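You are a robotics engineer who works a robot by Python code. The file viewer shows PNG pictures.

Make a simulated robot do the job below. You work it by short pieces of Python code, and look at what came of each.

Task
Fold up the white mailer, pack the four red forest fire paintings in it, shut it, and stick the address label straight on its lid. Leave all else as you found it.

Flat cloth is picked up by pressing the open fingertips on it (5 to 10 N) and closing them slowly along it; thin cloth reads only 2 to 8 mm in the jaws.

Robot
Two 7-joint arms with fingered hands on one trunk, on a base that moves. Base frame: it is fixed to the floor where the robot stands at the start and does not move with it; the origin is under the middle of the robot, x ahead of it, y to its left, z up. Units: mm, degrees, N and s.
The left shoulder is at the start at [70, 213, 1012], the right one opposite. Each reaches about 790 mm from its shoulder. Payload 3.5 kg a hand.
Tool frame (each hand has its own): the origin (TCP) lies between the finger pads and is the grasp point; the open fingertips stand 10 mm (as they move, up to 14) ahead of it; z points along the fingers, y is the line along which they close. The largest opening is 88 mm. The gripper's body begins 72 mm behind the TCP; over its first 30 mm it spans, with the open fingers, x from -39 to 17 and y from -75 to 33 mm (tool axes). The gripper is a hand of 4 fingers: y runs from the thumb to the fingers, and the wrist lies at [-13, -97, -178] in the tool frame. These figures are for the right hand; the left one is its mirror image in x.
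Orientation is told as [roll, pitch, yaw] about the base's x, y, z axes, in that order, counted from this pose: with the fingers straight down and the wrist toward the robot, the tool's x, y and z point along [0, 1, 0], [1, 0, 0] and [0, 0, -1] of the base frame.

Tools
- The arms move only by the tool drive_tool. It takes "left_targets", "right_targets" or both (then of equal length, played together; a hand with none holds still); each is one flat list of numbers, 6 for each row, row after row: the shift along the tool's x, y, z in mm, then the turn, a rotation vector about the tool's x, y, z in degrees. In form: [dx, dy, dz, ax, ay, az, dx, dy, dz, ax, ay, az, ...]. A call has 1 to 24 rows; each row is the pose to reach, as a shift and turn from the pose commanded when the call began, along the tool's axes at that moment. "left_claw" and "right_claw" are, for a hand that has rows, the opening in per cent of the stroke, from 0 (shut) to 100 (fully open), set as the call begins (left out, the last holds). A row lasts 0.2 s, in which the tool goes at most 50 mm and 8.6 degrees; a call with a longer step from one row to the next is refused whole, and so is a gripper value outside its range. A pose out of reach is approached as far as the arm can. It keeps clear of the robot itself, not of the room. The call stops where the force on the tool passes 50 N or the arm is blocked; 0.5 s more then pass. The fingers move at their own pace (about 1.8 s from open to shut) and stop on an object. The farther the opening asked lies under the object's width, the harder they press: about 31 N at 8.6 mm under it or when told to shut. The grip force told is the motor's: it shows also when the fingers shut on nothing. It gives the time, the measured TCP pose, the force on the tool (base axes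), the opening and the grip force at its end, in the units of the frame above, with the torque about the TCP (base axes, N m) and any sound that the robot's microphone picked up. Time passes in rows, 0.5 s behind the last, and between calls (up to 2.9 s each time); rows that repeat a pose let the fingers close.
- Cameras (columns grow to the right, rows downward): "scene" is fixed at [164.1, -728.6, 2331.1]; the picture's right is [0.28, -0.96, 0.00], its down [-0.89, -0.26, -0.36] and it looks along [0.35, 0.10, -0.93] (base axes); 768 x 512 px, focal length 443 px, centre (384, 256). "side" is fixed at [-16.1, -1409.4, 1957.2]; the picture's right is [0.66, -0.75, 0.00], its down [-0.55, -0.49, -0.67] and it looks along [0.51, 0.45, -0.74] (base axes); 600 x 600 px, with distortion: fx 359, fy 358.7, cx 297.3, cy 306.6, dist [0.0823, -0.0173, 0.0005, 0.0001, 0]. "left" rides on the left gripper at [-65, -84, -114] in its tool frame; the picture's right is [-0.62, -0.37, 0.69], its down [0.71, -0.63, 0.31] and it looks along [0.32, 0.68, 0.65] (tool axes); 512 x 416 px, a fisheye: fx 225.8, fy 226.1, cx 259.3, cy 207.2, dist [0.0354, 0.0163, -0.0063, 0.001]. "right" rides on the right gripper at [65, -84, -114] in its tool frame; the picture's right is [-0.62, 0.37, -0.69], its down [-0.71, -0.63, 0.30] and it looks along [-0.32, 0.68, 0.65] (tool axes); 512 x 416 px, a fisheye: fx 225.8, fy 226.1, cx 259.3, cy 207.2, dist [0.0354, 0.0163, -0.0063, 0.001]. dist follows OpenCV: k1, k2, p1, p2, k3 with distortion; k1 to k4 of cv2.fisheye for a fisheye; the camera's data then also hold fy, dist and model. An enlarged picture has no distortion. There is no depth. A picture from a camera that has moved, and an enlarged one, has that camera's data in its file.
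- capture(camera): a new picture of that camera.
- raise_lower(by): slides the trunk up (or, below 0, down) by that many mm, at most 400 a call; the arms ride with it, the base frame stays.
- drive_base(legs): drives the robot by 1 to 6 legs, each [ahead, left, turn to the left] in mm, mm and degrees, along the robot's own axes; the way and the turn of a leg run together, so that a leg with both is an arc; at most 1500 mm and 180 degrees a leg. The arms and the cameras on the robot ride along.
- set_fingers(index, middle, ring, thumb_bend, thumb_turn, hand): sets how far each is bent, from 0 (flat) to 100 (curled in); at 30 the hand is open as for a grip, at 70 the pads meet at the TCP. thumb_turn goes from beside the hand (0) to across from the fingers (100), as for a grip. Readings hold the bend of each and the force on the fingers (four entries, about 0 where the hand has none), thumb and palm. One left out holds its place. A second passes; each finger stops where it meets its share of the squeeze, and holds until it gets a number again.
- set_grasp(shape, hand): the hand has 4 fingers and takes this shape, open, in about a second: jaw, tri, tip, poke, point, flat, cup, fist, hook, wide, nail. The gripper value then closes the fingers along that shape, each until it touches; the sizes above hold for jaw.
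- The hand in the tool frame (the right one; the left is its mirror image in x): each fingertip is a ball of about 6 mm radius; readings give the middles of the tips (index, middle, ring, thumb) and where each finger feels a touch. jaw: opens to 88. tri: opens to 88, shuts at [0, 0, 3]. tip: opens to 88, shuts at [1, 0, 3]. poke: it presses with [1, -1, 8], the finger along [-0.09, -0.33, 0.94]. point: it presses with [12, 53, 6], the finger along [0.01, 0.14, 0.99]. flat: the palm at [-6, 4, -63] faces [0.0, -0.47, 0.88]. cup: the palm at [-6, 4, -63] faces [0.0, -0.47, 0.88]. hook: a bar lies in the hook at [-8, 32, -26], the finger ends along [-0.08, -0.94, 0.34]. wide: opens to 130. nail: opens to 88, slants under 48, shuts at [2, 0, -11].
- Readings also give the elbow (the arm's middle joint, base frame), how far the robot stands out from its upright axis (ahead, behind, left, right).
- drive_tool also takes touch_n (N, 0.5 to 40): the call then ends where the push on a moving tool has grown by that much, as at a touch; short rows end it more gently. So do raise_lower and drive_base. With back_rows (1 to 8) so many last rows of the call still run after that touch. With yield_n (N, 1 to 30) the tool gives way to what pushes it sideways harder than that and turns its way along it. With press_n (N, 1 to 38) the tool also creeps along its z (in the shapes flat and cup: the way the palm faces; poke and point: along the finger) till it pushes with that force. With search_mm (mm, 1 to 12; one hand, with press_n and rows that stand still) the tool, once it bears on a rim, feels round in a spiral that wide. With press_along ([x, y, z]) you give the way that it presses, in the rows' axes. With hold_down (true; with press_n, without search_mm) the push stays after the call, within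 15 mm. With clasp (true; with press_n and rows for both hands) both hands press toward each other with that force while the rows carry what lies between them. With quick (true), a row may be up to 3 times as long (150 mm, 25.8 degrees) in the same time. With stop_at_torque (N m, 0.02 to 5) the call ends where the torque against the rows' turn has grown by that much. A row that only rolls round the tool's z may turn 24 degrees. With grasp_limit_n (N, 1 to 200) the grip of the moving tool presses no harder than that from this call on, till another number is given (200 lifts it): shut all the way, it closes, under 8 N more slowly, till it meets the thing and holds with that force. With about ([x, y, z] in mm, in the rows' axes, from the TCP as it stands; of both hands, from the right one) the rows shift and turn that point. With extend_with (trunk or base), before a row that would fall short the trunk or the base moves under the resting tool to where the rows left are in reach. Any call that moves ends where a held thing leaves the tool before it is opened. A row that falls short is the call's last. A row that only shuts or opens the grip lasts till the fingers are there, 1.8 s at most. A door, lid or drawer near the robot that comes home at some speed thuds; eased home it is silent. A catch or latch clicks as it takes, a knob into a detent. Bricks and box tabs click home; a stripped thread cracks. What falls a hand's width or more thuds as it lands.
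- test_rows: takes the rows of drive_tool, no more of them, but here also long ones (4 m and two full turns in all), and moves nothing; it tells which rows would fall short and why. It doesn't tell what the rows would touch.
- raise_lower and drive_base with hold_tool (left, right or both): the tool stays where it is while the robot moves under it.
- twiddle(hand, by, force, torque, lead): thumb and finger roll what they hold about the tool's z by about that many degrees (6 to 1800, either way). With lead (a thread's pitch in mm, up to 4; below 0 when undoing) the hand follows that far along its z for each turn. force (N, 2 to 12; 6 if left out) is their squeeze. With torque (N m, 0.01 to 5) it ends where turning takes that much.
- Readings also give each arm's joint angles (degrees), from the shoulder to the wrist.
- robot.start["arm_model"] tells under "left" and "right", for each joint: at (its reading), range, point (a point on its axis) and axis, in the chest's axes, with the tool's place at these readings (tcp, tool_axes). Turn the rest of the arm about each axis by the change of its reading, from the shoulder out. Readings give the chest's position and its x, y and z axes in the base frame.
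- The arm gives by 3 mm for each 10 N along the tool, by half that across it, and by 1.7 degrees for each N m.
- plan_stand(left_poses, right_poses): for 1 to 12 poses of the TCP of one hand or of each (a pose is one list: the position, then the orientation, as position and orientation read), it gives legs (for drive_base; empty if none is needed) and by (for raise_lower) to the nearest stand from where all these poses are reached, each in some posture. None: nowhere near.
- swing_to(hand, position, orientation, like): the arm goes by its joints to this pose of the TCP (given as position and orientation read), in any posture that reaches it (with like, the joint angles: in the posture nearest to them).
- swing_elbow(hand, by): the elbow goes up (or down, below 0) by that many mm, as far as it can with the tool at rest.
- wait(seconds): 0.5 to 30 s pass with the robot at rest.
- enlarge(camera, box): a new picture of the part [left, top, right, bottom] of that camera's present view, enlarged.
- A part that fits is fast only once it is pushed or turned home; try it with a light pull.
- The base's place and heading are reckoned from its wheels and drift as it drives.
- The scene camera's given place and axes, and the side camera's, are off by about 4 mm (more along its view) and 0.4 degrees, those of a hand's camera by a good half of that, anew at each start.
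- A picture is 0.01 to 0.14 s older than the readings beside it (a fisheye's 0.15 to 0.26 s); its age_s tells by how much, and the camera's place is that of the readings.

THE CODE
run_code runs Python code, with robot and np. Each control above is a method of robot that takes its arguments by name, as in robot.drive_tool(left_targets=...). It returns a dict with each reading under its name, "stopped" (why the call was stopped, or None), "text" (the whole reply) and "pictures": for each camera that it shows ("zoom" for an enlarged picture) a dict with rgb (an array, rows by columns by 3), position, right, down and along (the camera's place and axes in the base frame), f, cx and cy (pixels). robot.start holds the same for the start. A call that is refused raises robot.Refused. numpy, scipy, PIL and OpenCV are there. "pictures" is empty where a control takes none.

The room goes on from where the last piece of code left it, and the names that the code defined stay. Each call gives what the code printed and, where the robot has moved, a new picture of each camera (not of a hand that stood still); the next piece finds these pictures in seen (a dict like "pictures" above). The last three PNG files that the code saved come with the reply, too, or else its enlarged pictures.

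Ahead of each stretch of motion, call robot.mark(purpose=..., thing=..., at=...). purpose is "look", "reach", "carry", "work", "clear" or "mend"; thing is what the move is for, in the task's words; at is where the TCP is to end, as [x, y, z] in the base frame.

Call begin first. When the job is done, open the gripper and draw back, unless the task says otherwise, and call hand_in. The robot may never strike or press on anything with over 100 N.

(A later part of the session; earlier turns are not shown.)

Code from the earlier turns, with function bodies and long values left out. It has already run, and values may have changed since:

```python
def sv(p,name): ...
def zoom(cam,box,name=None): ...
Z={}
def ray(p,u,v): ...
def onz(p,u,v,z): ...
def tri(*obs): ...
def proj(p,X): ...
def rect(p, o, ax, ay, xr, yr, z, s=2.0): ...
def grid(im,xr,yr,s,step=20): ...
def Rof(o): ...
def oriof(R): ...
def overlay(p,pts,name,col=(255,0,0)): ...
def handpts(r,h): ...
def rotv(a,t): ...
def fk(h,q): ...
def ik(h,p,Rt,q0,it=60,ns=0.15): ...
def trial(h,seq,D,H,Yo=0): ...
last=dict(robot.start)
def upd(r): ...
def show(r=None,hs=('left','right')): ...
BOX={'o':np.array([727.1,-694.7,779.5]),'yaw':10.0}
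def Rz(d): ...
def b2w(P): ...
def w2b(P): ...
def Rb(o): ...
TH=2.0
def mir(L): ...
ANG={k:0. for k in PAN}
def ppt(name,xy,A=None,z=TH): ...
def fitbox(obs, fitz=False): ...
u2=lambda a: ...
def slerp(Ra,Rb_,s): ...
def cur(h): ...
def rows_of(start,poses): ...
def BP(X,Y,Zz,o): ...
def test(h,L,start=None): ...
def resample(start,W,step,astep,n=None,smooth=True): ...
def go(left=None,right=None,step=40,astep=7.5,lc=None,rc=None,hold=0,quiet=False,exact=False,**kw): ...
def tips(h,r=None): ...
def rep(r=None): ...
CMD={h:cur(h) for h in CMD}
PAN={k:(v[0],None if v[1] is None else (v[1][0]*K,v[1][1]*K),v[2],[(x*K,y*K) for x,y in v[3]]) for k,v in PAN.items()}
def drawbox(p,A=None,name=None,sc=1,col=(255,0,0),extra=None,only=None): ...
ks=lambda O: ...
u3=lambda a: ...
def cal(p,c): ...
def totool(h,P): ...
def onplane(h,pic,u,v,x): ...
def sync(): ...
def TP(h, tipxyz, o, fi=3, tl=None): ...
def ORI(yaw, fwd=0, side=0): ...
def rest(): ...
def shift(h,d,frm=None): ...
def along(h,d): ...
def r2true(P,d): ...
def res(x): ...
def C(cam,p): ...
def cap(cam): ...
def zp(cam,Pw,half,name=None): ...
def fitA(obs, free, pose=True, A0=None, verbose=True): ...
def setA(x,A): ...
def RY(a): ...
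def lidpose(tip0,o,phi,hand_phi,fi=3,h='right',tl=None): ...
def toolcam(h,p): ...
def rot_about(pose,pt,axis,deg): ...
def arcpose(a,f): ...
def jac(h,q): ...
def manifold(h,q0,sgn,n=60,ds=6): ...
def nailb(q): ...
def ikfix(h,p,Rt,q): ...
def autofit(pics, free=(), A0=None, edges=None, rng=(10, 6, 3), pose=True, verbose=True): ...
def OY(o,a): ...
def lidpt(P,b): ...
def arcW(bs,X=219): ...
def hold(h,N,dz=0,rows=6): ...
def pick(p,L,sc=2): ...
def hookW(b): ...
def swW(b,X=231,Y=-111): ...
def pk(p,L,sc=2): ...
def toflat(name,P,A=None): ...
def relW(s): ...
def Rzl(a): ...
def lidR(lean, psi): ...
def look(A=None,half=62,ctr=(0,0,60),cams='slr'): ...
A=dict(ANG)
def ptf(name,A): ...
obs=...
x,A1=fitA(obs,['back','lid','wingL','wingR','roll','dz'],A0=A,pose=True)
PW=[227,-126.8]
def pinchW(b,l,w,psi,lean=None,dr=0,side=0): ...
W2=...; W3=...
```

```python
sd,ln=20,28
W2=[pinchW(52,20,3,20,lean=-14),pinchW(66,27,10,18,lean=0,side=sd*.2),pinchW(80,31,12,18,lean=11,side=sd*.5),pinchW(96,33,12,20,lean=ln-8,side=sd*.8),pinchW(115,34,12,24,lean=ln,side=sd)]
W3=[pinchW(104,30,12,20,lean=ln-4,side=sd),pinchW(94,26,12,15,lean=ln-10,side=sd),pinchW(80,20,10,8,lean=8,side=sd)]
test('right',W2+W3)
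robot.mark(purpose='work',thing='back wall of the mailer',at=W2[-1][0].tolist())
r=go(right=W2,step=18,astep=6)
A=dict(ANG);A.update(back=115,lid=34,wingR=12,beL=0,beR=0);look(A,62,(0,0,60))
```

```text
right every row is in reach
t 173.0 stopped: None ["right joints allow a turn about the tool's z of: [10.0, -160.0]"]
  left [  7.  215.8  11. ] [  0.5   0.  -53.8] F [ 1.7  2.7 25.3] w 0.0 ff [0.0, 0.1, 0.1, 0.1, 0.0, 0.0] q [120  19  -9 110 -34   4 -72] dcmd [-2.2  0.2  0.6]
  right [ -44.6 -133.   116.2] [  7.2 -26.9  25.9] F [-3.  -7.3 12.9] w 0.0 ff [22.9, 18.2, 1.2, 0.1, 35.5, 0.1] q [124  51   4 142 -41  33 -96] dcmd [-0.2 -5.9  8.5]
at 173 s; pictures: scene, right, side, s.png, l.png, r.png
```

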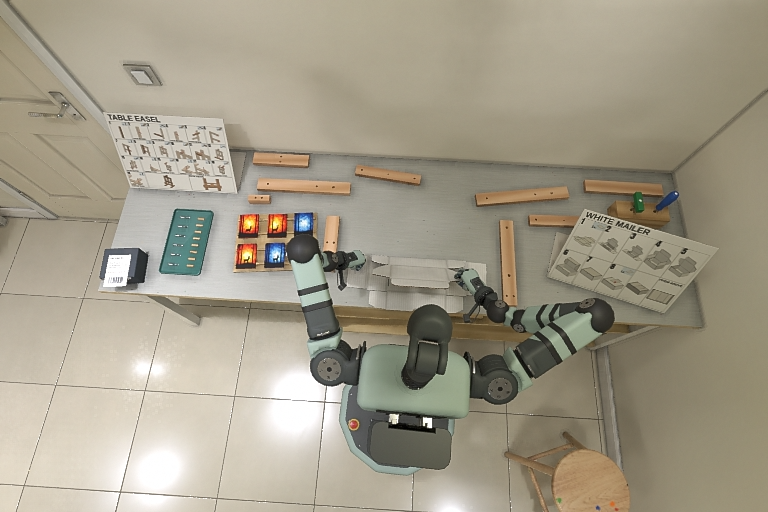

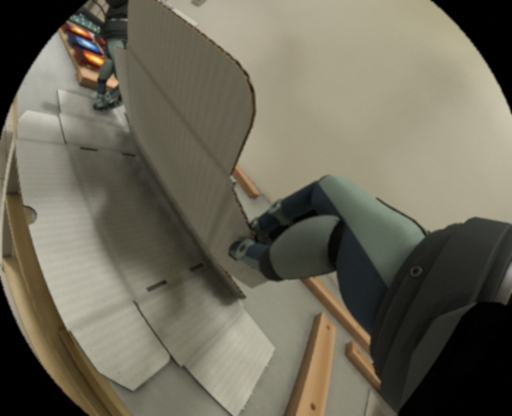

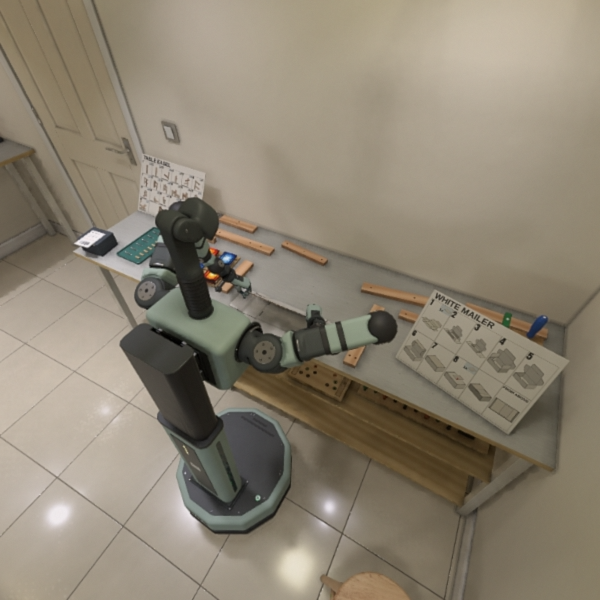

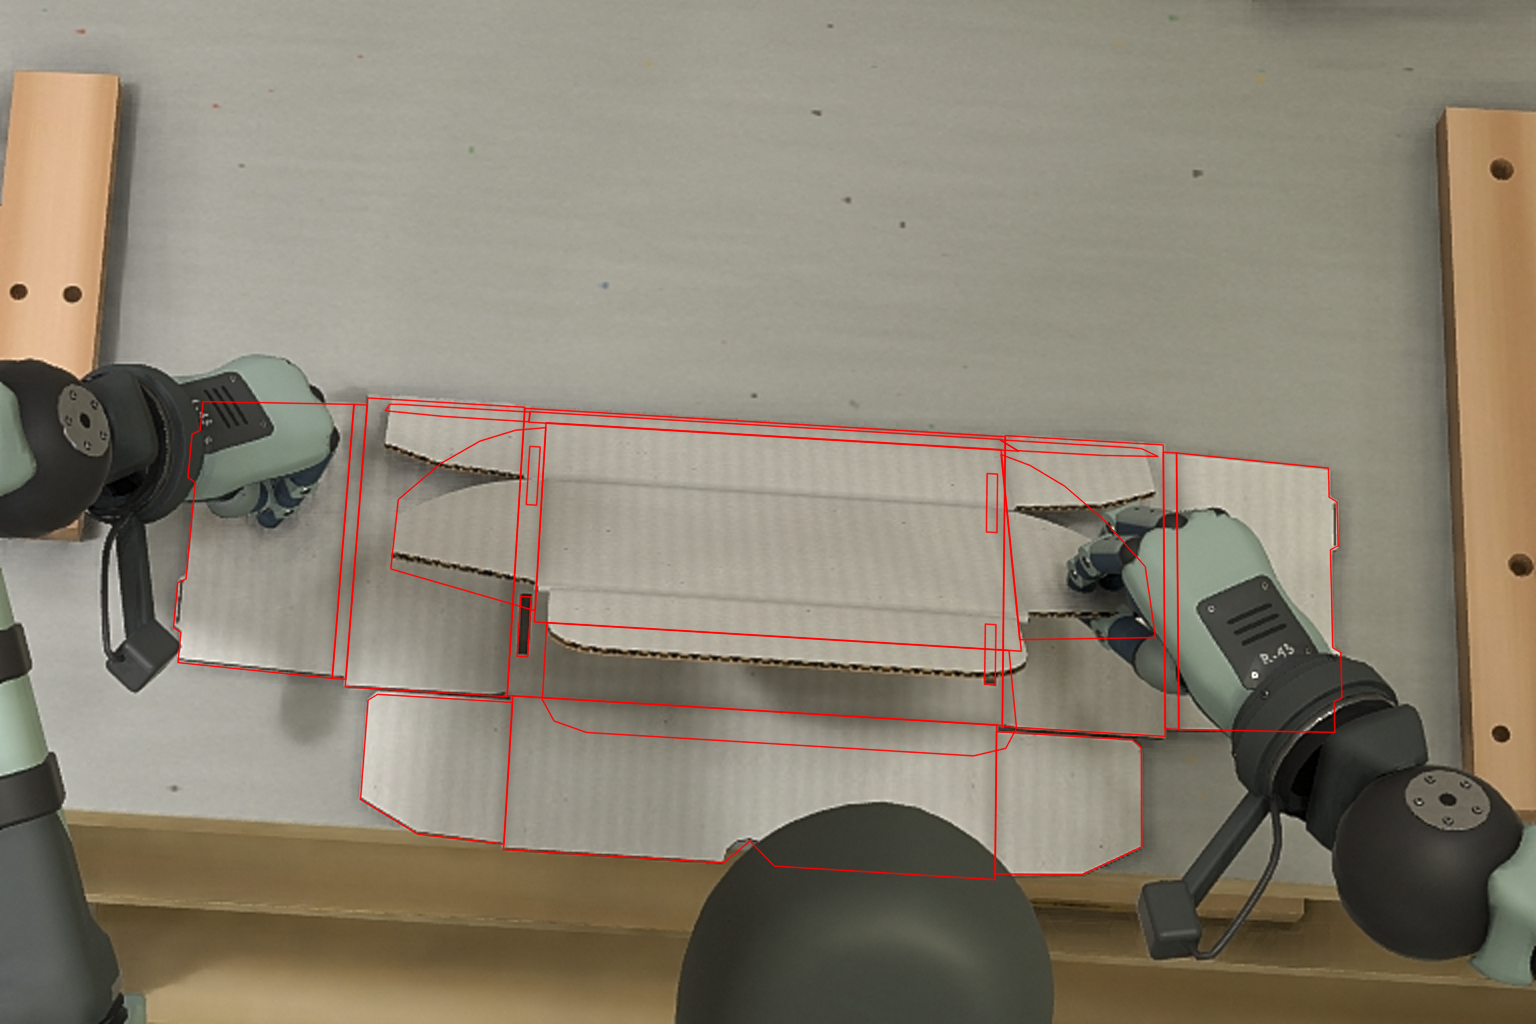

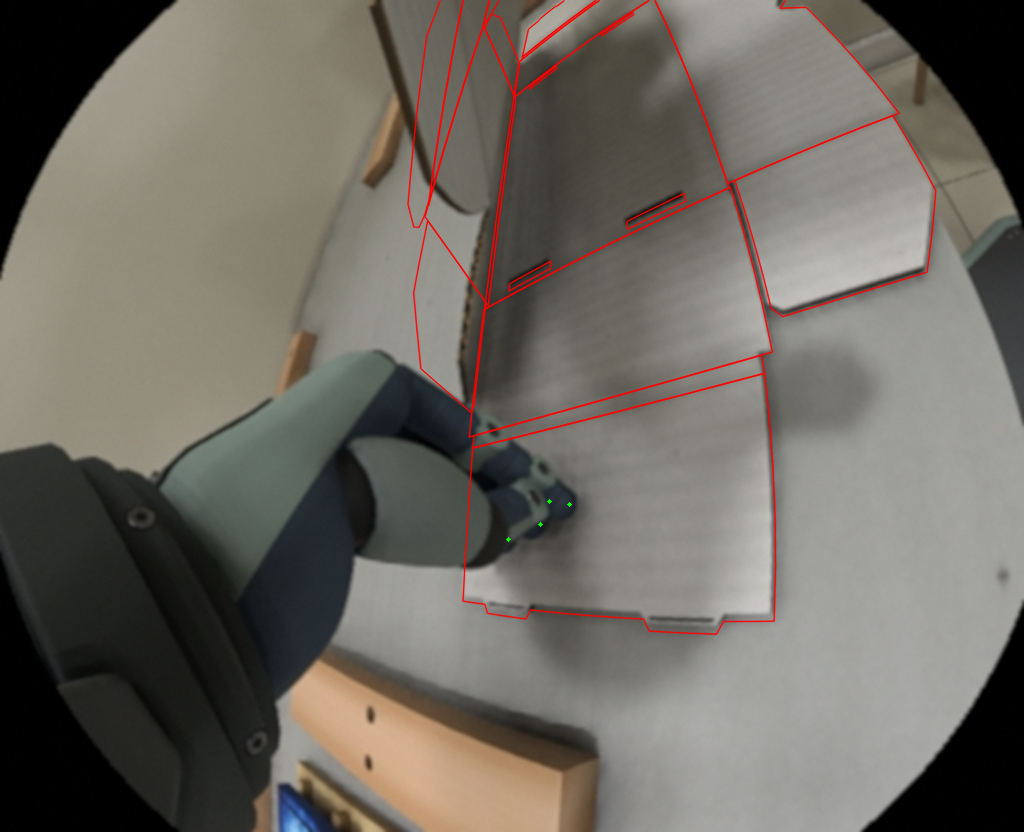

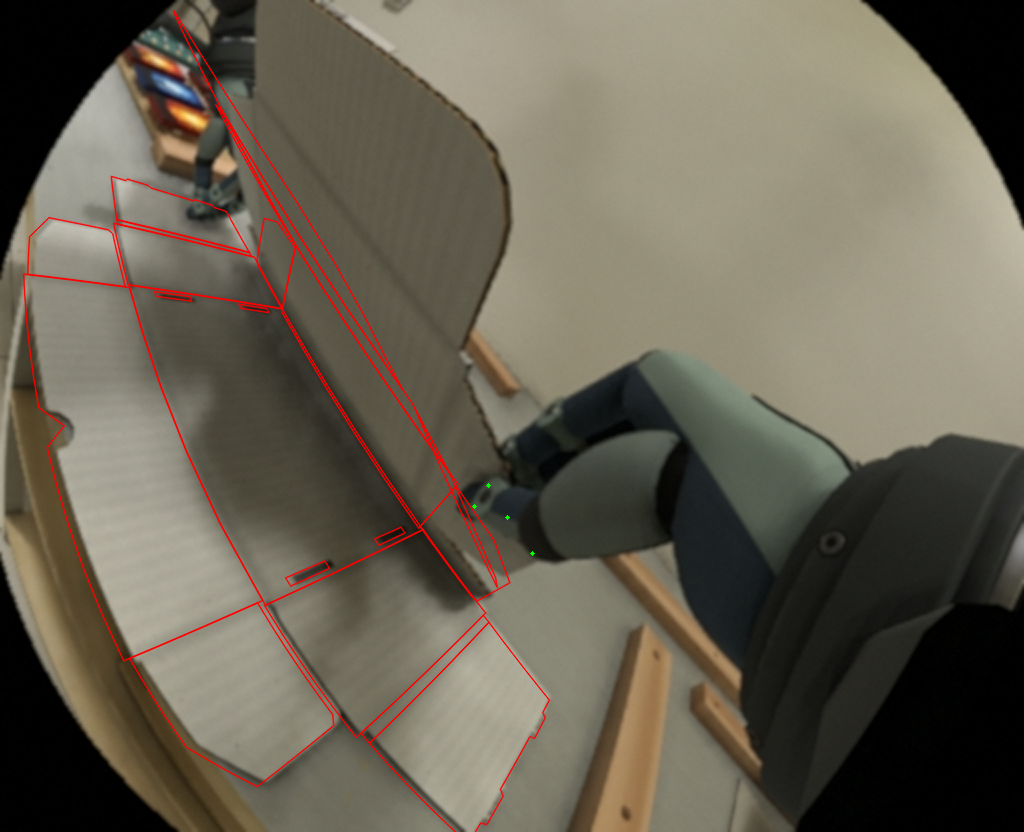

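```python
obs=pk(Z['s'],[(393,555,'wingL',(238,157.2)),(534,581,'wingL',(258.8,97.6)),(1028,622,'lid',(265.7,-97.6)),(385,446,'beL',(117.3,167.6)),(524,477,'beL',(133.1,105)),(1154,494,'beR',(117.3,-167.6)),(1016,509,'beR',(133.1,-105)),(1028,613,'wingR',(258.8,-97.6)),(600,650,'tuck',(328.8,72)),(980,675,'tuck',(328.8,-74)),(526,625,'bottom',(-35.2,102)),(361,799,'feL',(-117.3,167.6)),(1142,848,'feR',(-117.3,-167.6)),(1329,468,'inR',(61.1,-251.4))])
obs+=pk(Z['l'],[(374,5,'wingL',(238,157.2)),(461,365,'beL',(117.3,167.6))])
A.update(back=140,lid=-10)
x,A1=fitA(obs,['back','lid','wingL','beL','beR','tuck'],A0=A,pose=True)
print(toflat('wingR',tips('right'),A1))
print(last['right_fingertips'])
```

```text
pose [ 706.5 -726.4   11.9] angles {'back': 137.4, 'lid': -8.1, 'wingL': 0.2, 'beL': -2.9, 'beR': -2.7, 'tuck': -0.6} 
res [-0.7  0.4  1.2  0.7  0.2 -0.9 -0.2 -0.1  1.   0.3  0.5  0.  -1.2 -0.4 -0.8  0.2  0.1  0.2  1.5 -0.1 -0.7  0.2 -0.2 -0.5 -0.1 -0.2  0.3  0.7 -0.3  0.3  0.   0.4]
[[ 225.9 -125.8   -4.4]
 [ 220.6 -138.1   -7.7]
 [ 221.1 -153.6  -10. ]
 [ 227.8 -131.1    4.4]]
[[4.2, 5.8, 2.7], [-9.1, 2.3, 3.3], [-22.2, -4.8, -1.7], [5.0, -4.6, 2.7]]
at 173 s; pictures: none, as the robot has not moved
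```

```python
PW=[225.5,-129.5]
W3=[pinchW(136,-13,3,22,lean=19,side=20,dr=-3),pinchW(134,-18,3,20,lean=11,side=20,dr=-2.5)]
W4=[pinchW(120,-12,3,16,lean=8,side=17,dr=-1),pinchW(100,-4,5,10,lean=3,side=12),pinchW(76,0,8,5,lean=-6,side=8)]
for w in W3+W4: print(w2b(w[0]),oriof(Rz(-BOX['yaw'])@w[1]))
test('right',W3+W4)
r=go(right=W3,step=10,astep=5)
A=dict(ANG);A.update(back=134,lid=-18,wingR=3,beL=0,beR=0);look(A,62,(0,0,60))
```

```text
[ -31.3 -130.4  123.6] [ 12.7 -17.6  23.1]
[ -20.3 -130.4  131.2] [ 16.2 -10.3  20.3]
[   3.6 -130.3  147.3] [14.8 -7.7 16.1]
[  42.9 -130.   160.6] [11.5 -3.  10. ]
[ 101.4 -129.6  158.8] [8.5 6.  5. ]
right every row is in reach
t 174.6 stopped: None ["right joints allow a turn about the tool's z of: [240.0, -180.0]"]
  left [  7.1 215.8  10.9] [  0.2   0.  -53.8] F [-0.8  1.6 25.7] w 0.0 ff [0.0, 0.0, 0.1, 0.0, 0.0, 0.0] q [120  19  -9 111 -34   4 -72] dcmd [-2.1  0.2  0.5]
  right [ -19.4 -133.2  135.1] [ 15.9 -11.5  19.5] F [1.4 0.1 3. ] w 0.0 ff [24.2, 10.5, 2.5, 0.1, 34.1, 0.0] q [142  32   3 135 -18  22 -46] dcmd [ 0.8 -2.8  4. ]
at 175 s; pictures: scene, right, side, s.png, l.png, r.png
```

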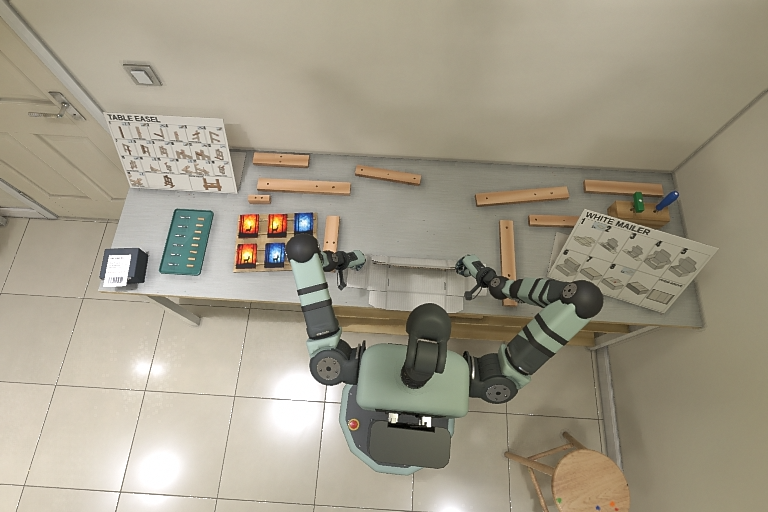

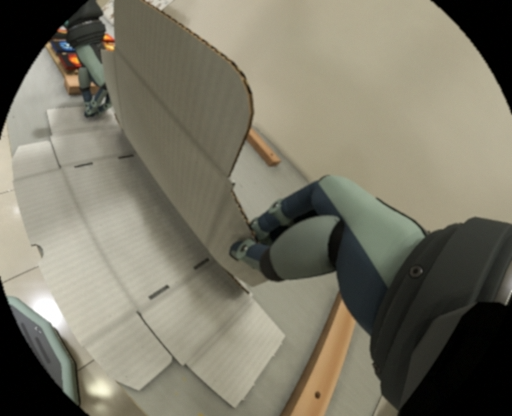

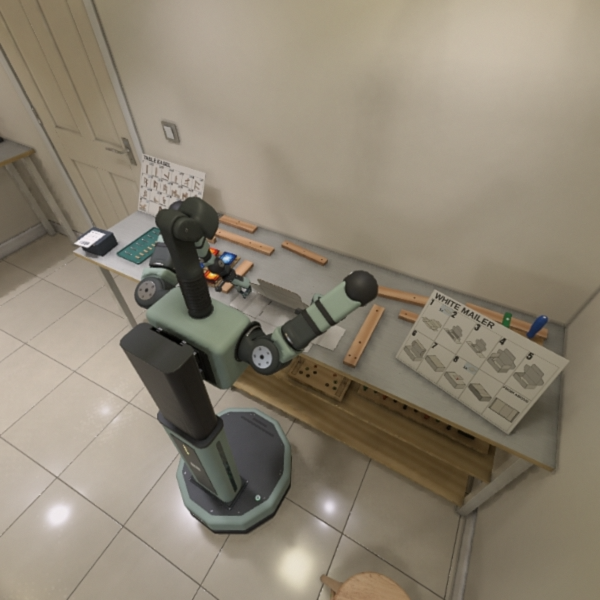

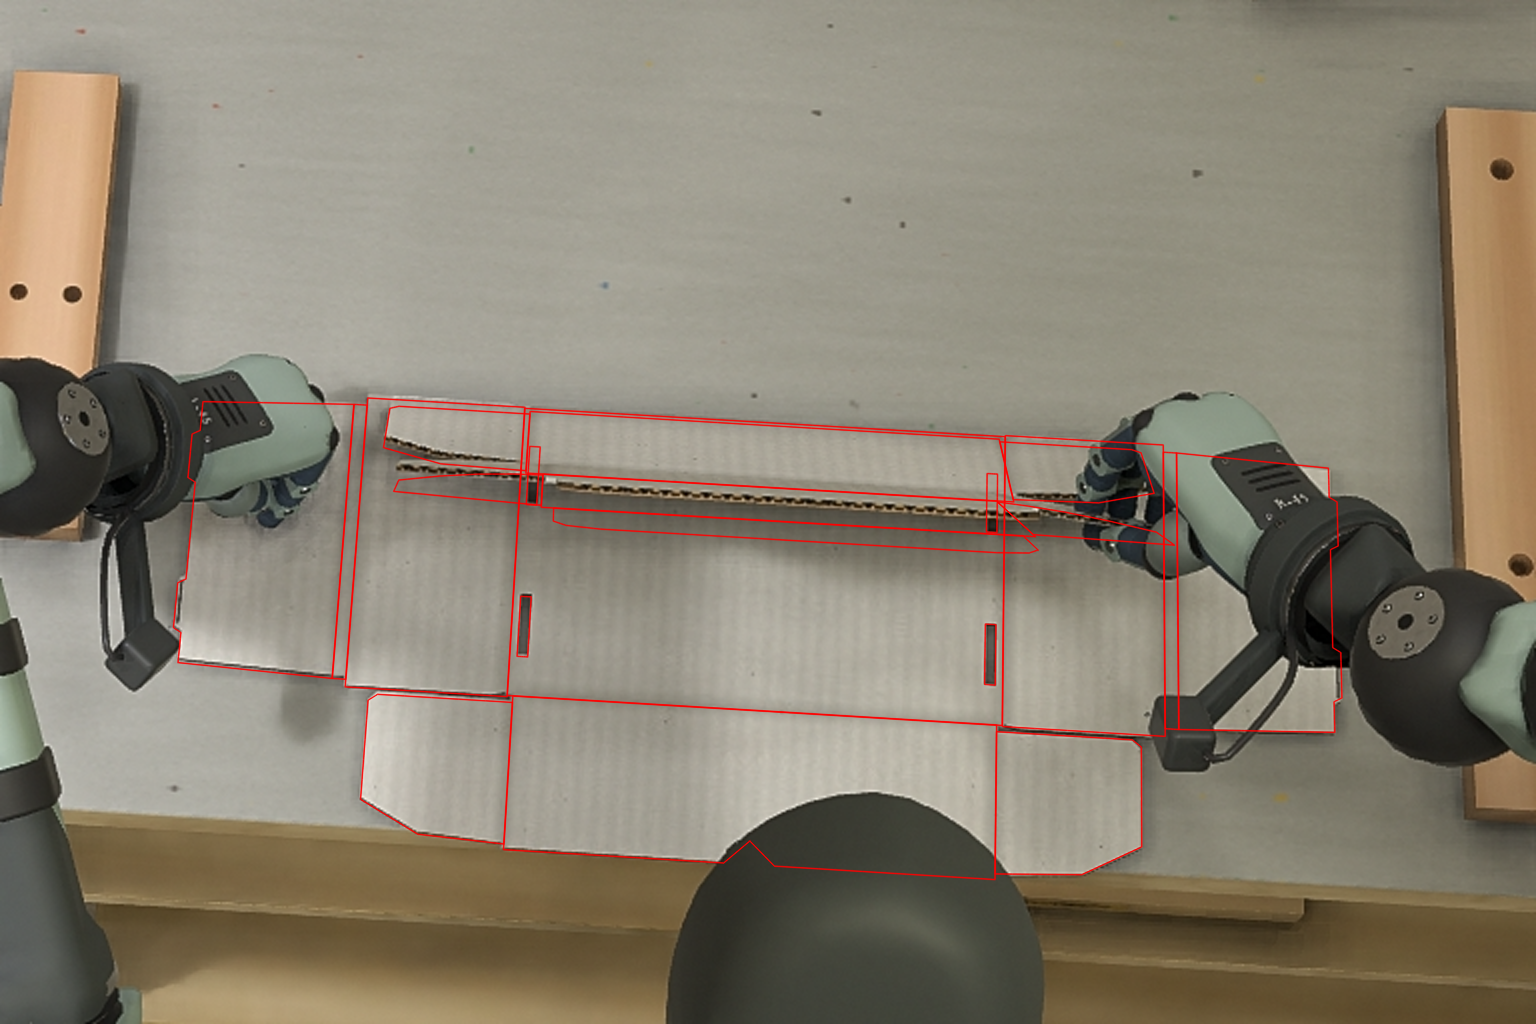

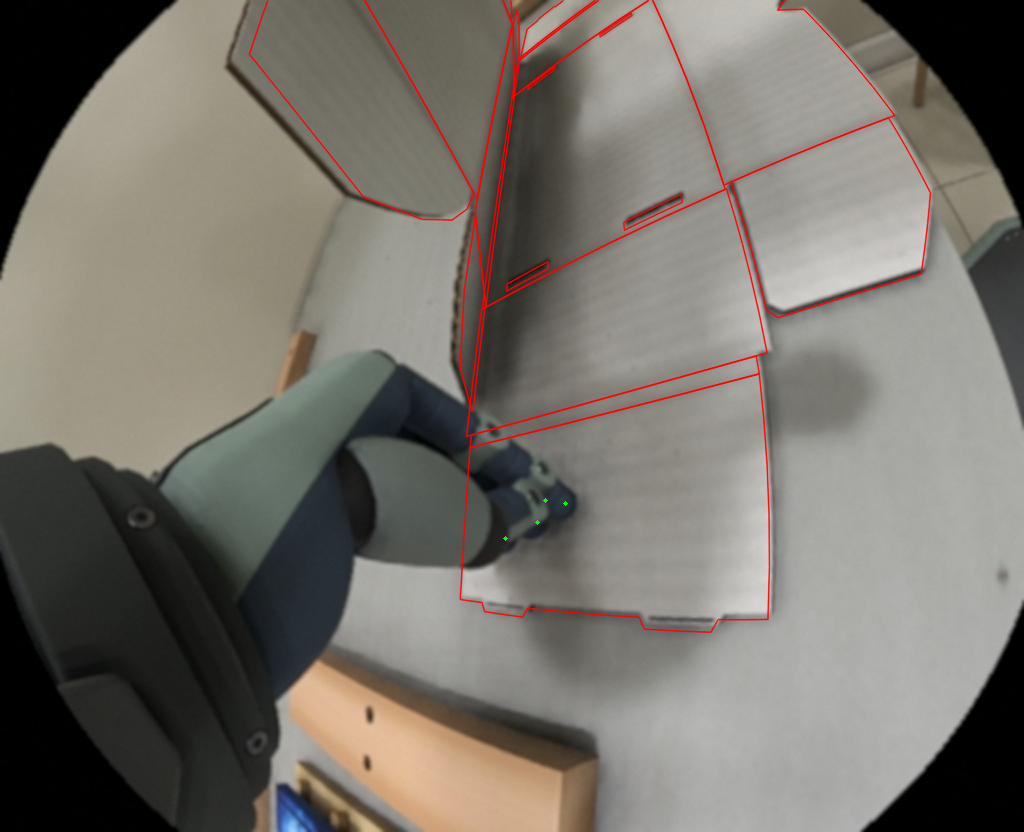

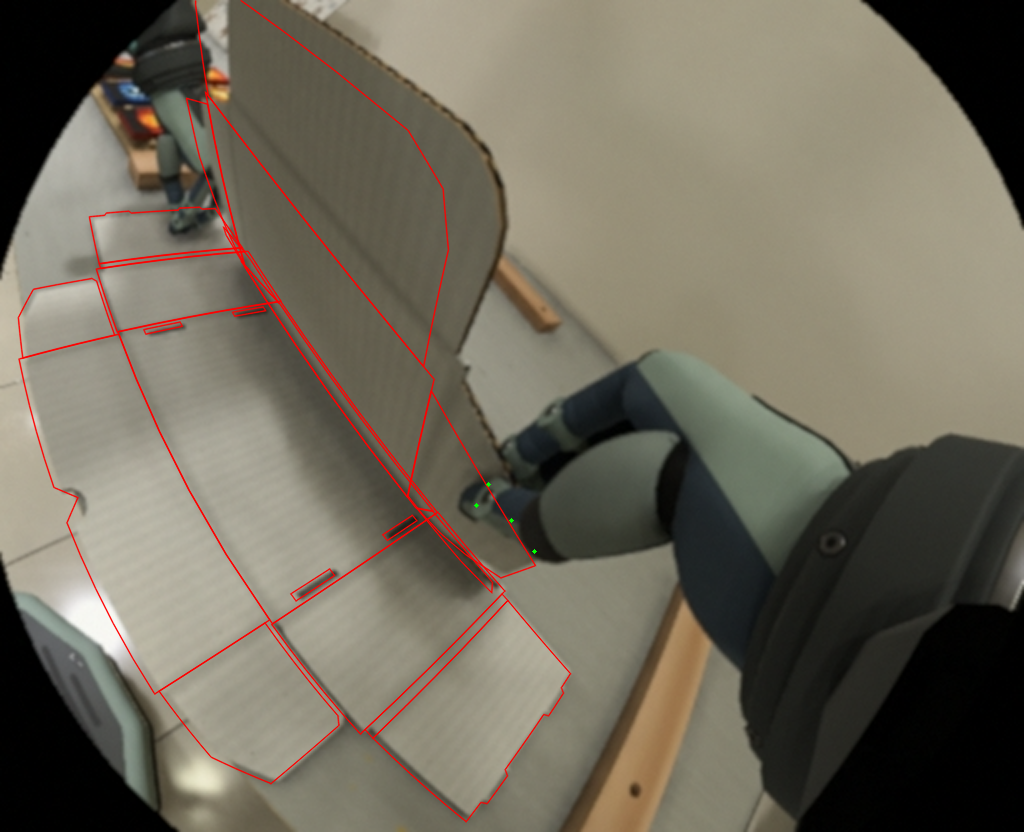

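```python
W4=[pinchW(120,-12,3,19,lean=3,side=20,dr=0),pinchW(104,-6,4,18,lean=-7,side=20,dr=1)]
W5=[pinchW(92,-3,5,15,lean=-10,side=20,dr=1),pinchW(80,0,8,10,lean=-10,side=20,dr=2)]
test('right',W4+W5)
r=go(right=W4,step=16,astep=5)
robot.mark(purpose='clear',thing='right lid wing of the mailer',at=W5[-1][0].tolist())
r=go(right=W5,step=6,astep=5,rc=100)
A=dict(ANG);A.update(back=78,lid=-3,wingR=8,beL=0,beR=0);look(A,62,(20,0,60))
```

```text
right every row is in reach
t 175.9 stopped: None ["right joints allow a turn about the tool's z of: [260.0, -90.0]"]
  left [  6.8 215.3  10.9] [  0.1   0.  -53.9] F [-1.2  0.7 25.4] w 0.0 ff [0.1, 0.0, 0.0, 0.0, 0.0, 0.1] q [120  19  -9 111 -34   4 -72] dcmd [-2.4 -0.3  0.5]
  right [  35.5 -134.   161.2] [21.6  6.5 17.9] F [ 1.9  0.3 -1.1] w 0.0 ff [23.0, 8.7, 1.5, 0.0, 31.4, 0.1] q [142  22   9 112  -8 -10 -19] dcmd [-0.7 -3.6  1.2]
t 179.0 stopped: None ["right joints allow a turn about the tool's z of: [140.0, -80.0]"]
  left [  7.1 213.6  11.9] [  0.2  -0.1 -53.9] F [-0.8  0.6 25.2] w 0.0 ff [0.0, 0.0, 0.0, 0.0, 0.0, 0.1] q [120  19  -9 111 -34   4 -72] dcmd [-2.1 -2.   1.5]
  right [  92.  -133.6  162.7] [21.4  9.6  9.8] F [-0.3  0.2  0.6] w 81.1 ff [0.0, 0.0, 0.1, 0.0, 0.0, 0.0] q [136  18  12  99  -4 -16  -8] dcmd [ 0.8 -3.4  0.2]
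at 180 s; pictures: scene, right, side, s.png, l.png, r.png
```

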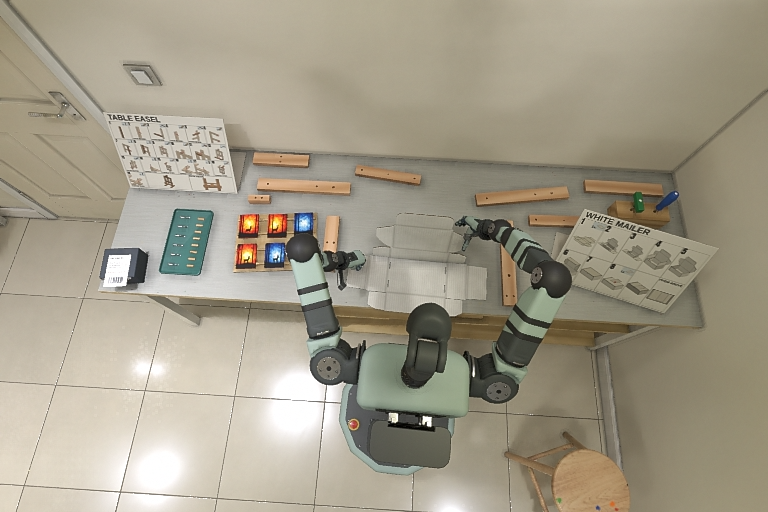

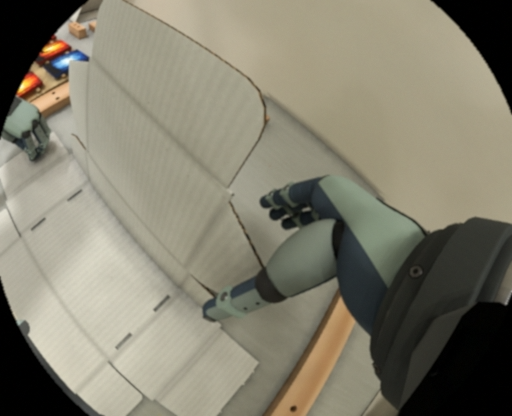

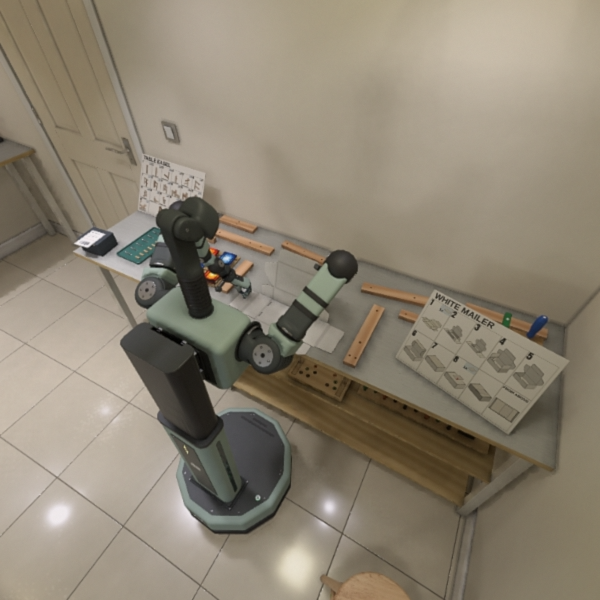

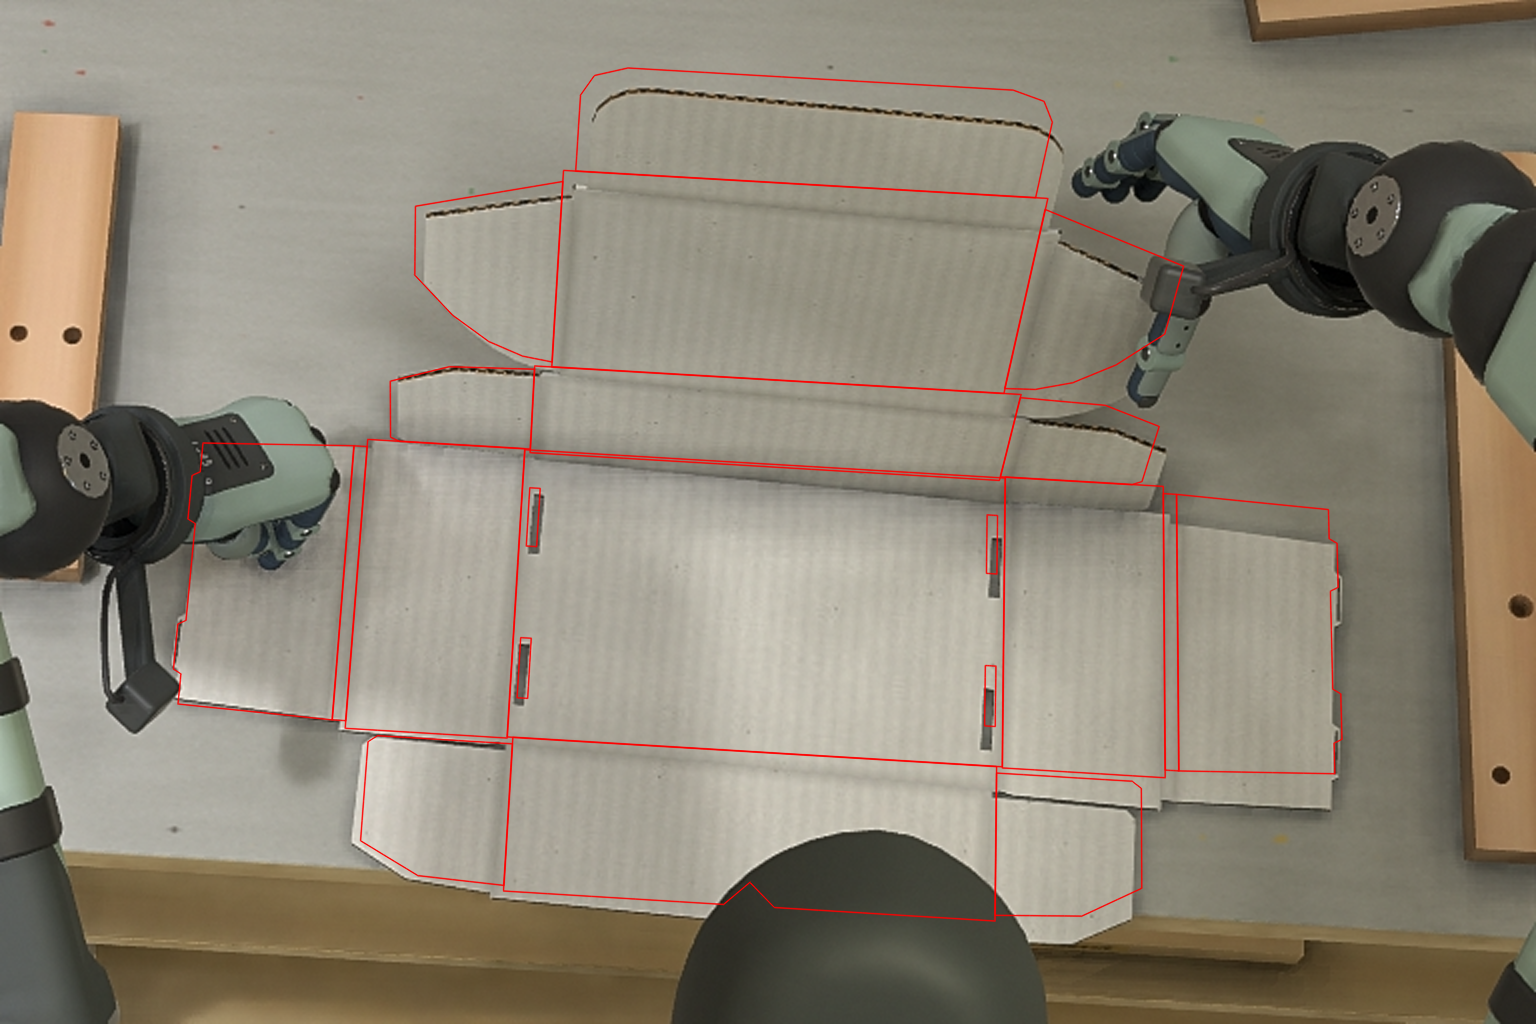

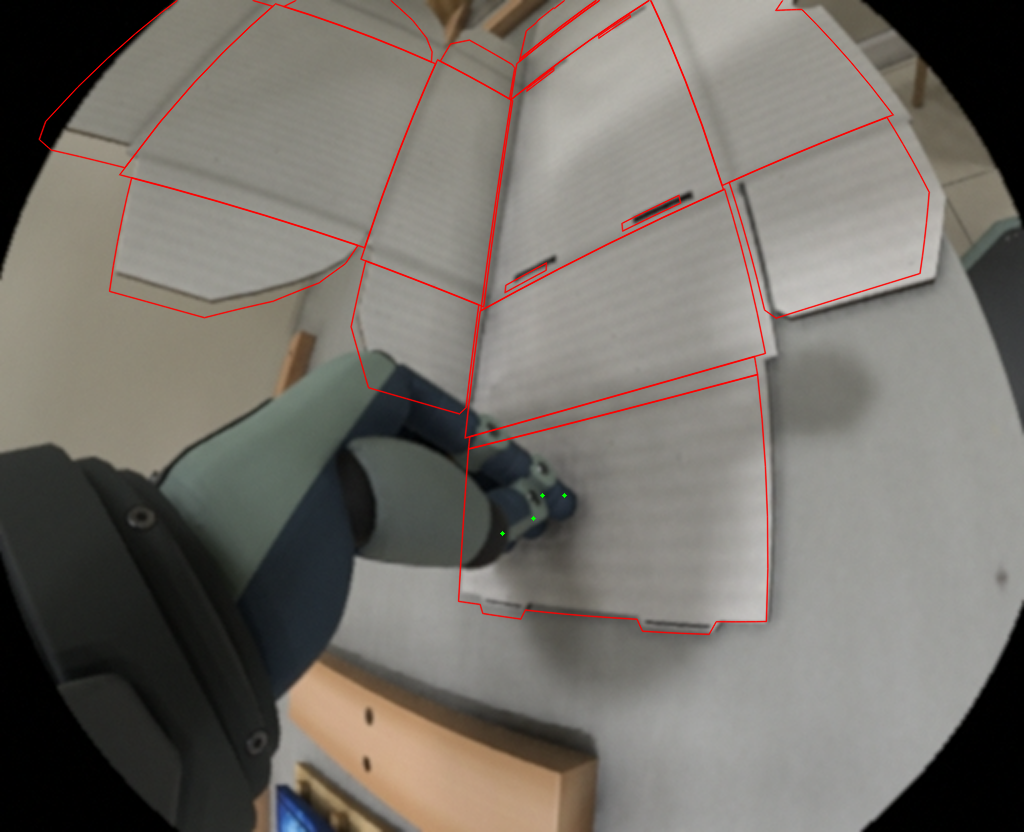

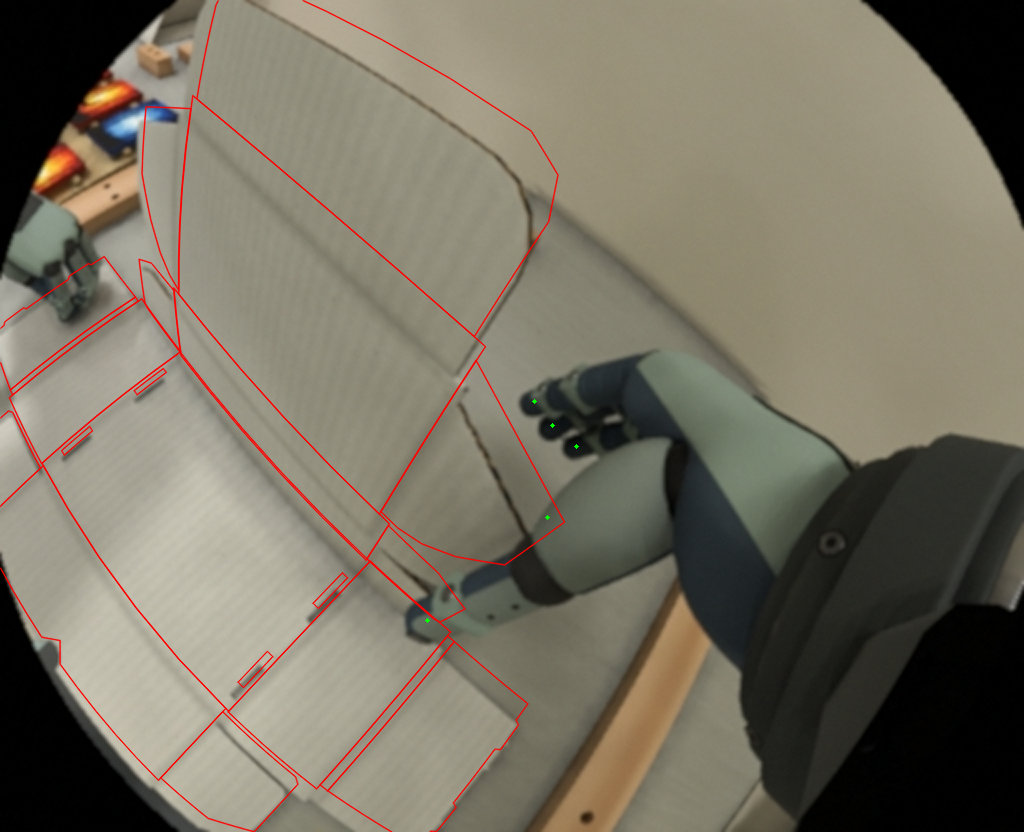

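```python
obs=pk(Z['s'],[(426,216,'wingL',(238,157.2)),(571,198,'wingL',(258.8,97.6)),(1060,231,'lid',(265.7,-97.6)),(398,381,'beL',(117.3,167.6)),(538,376,'beL',(133.1,105)),(1165,451,'beR',(117.3,-167.6)),(1028,422,'beR',(133.1,-105)),(536,523,'bottom',(35.2,102)),(523,673,'bottom',(-35.2,102)),(995,567,'bottom',(35.2,-102)),(988,718,'bottom',(-35.2,-102)),(352,844,'feL',(-117.3,167.6)),(1131,919,'feR',(-117.3,-167.6)),(1334,545,'inR',(61.1,-251.4)),(1331,808,'inR',(-61.1,-251.4)),(176,699,'inL',(-61.1,251.4)),(340,728,'outL',(-67.5,177.9)),(1159,808,'outR',(-67.5,-177.9))])
obs+=pk(Z['l'],[(116,272,'wingL',(238,157.2)),(210,300,'wingL',(193.2,157.2)),(936,279,'feL',(-117.3,167.6)),(777,355,'outL',(-67.5,177.9))])
obs+=pk(Z['r'],[(530,545,'wingR',(238,-157.2)),(460,403,'wingR',(258.8,-97.6))])
x,A1=fitA(obs,['back','lid','wingL','beL','beR','wingR'],A0=A,pose=True)
setA(x,A1)
drawbox(Z['s'],A1,'s.png',2);drawbox(Z['r'],A1,'r.png',2);
# table edge in the box frame
for uv in [(80,853),(340,868),(1200,921),(1500,940)]:
    print(w2b(onz(Z['s'],(uv[0]+.5)/2-.5,(uv[1]+.5)/2-.5,799.8)))
```

```text
pose [ 699.2 -728.1   10.1] angles {'back': 77.8, 'lid': -1.2, 'wingL': 1.7, 'beL': -1.7, 'beR': -2.0, 'wingR': 15.0} 
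res [-0.5  1.3  0.7 -0.2 -0.5 -0.2 -0.1 -0.   1.6  0.4  0.6 -0.  -0.2 -0.2  0.2  1.  -0.6  1.2  0.3  0.4  0.1  0.8 -0.1 -0.4  0.8 -0.5  0.4 -0.3  0.1  0.7 -0.6  0.5  0.3  0.9  0.7 -0.1 -2.2  1.  -1.
  1.5 -2.3  0.9 -2.3  0.5  1.4 10.  -0.7 -3.3]
[-132.4  283.4    0. ]
[-128.1  171.6    0. ]
[-115.3 -196.5    0. ]
[-111.1 -324.2    0. ]
at 180 s; pictures: s.png, r.png
```

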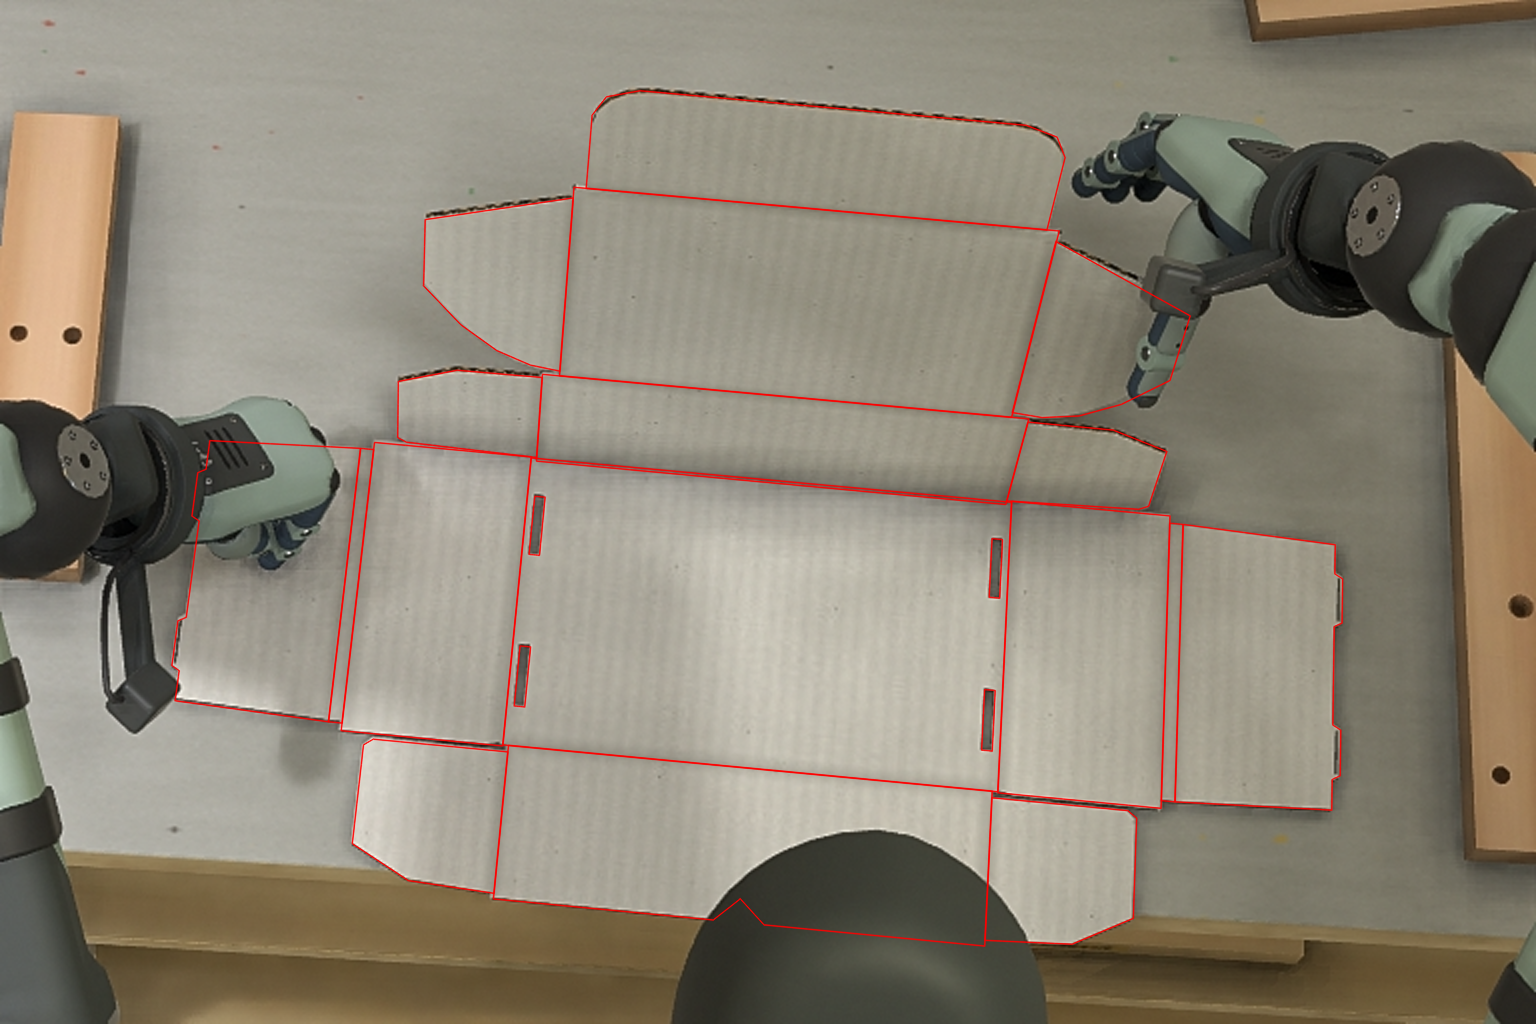

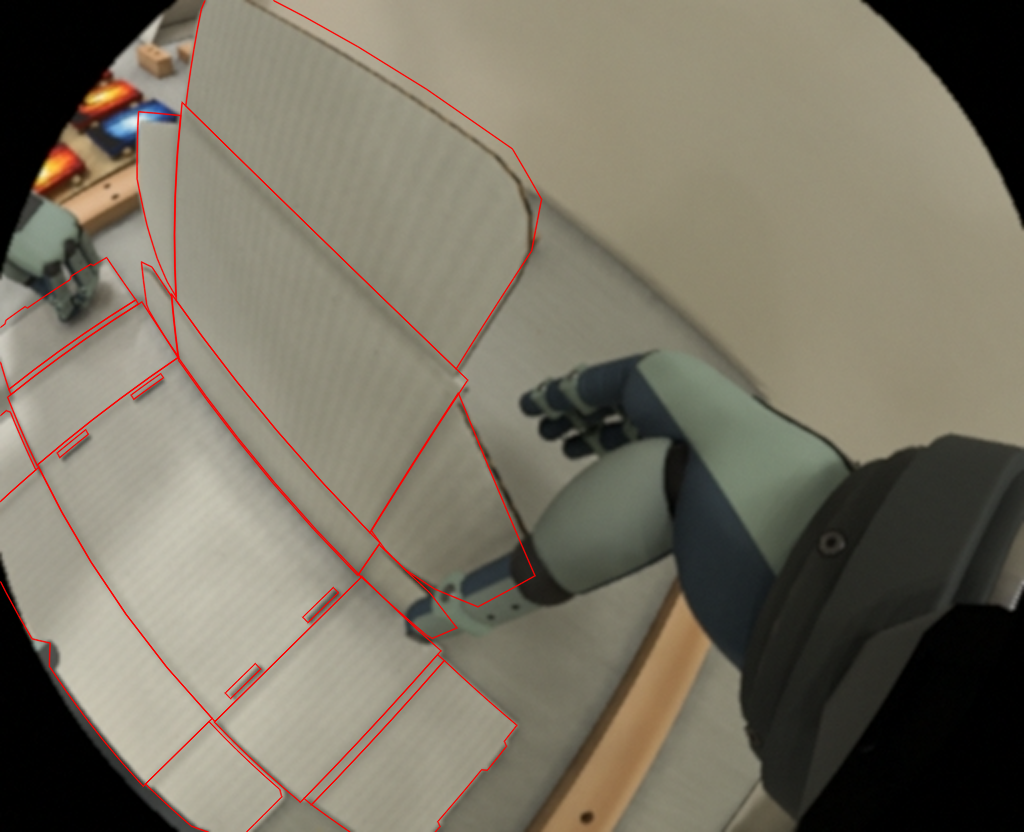

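```python
ANG.update(wingR=13,wingL=0,beL=0,beR=0)
rest()
print(w2b(CMD['left'][0]),w2b(CMD['right'][0]))
NT=[0.2,-24,-11.6]
def frontT(f,r=58,Y=-65,off=7.5,yaw=45,lean=12):
    A=dict(ANG);A['front']=f;P=ppt('front',[-67-r,Y],A,1-off)[0]
    return TP('right',P,ORI(yaw,lean),tl=NT)
WL=[BP(12,205,28,ORI(-57)),BP(14,140,34,ORI(-70)),BP(15,78,30,ORI(-84)),BP(15,72,17,ORI(-85))]
WR=[BP(88,-165,188,ORI(12,-8,18)),BP(20,-175,180,ORI(25,0,10)),BP(-90,-110,100,ORI(40,8,2)),TP('right',[-153,-80,35],ORI(45,12),tl=NT)]
test('left',WL);test('right',WR+[TP('right',[-150,-78,-10],ORI(45,12),tl=NT)]+[frontT(f) for f in (0,30,60,90,120,150)])
```

```text
[  7.9 215.6  10.1] [ 103.1 -128.7  164.5]
left every row is in reach
right right hand would fall short: row 3, 4 (row 3: joint 4 at its end (1 is at the shoulder); short by 28.0 mm and 3.0 degrees; another posture of the arm reaches the last pose; with extend_with the robot looks for a place from which the rows are in reach)
at 182 s; pictures: scene, side
```

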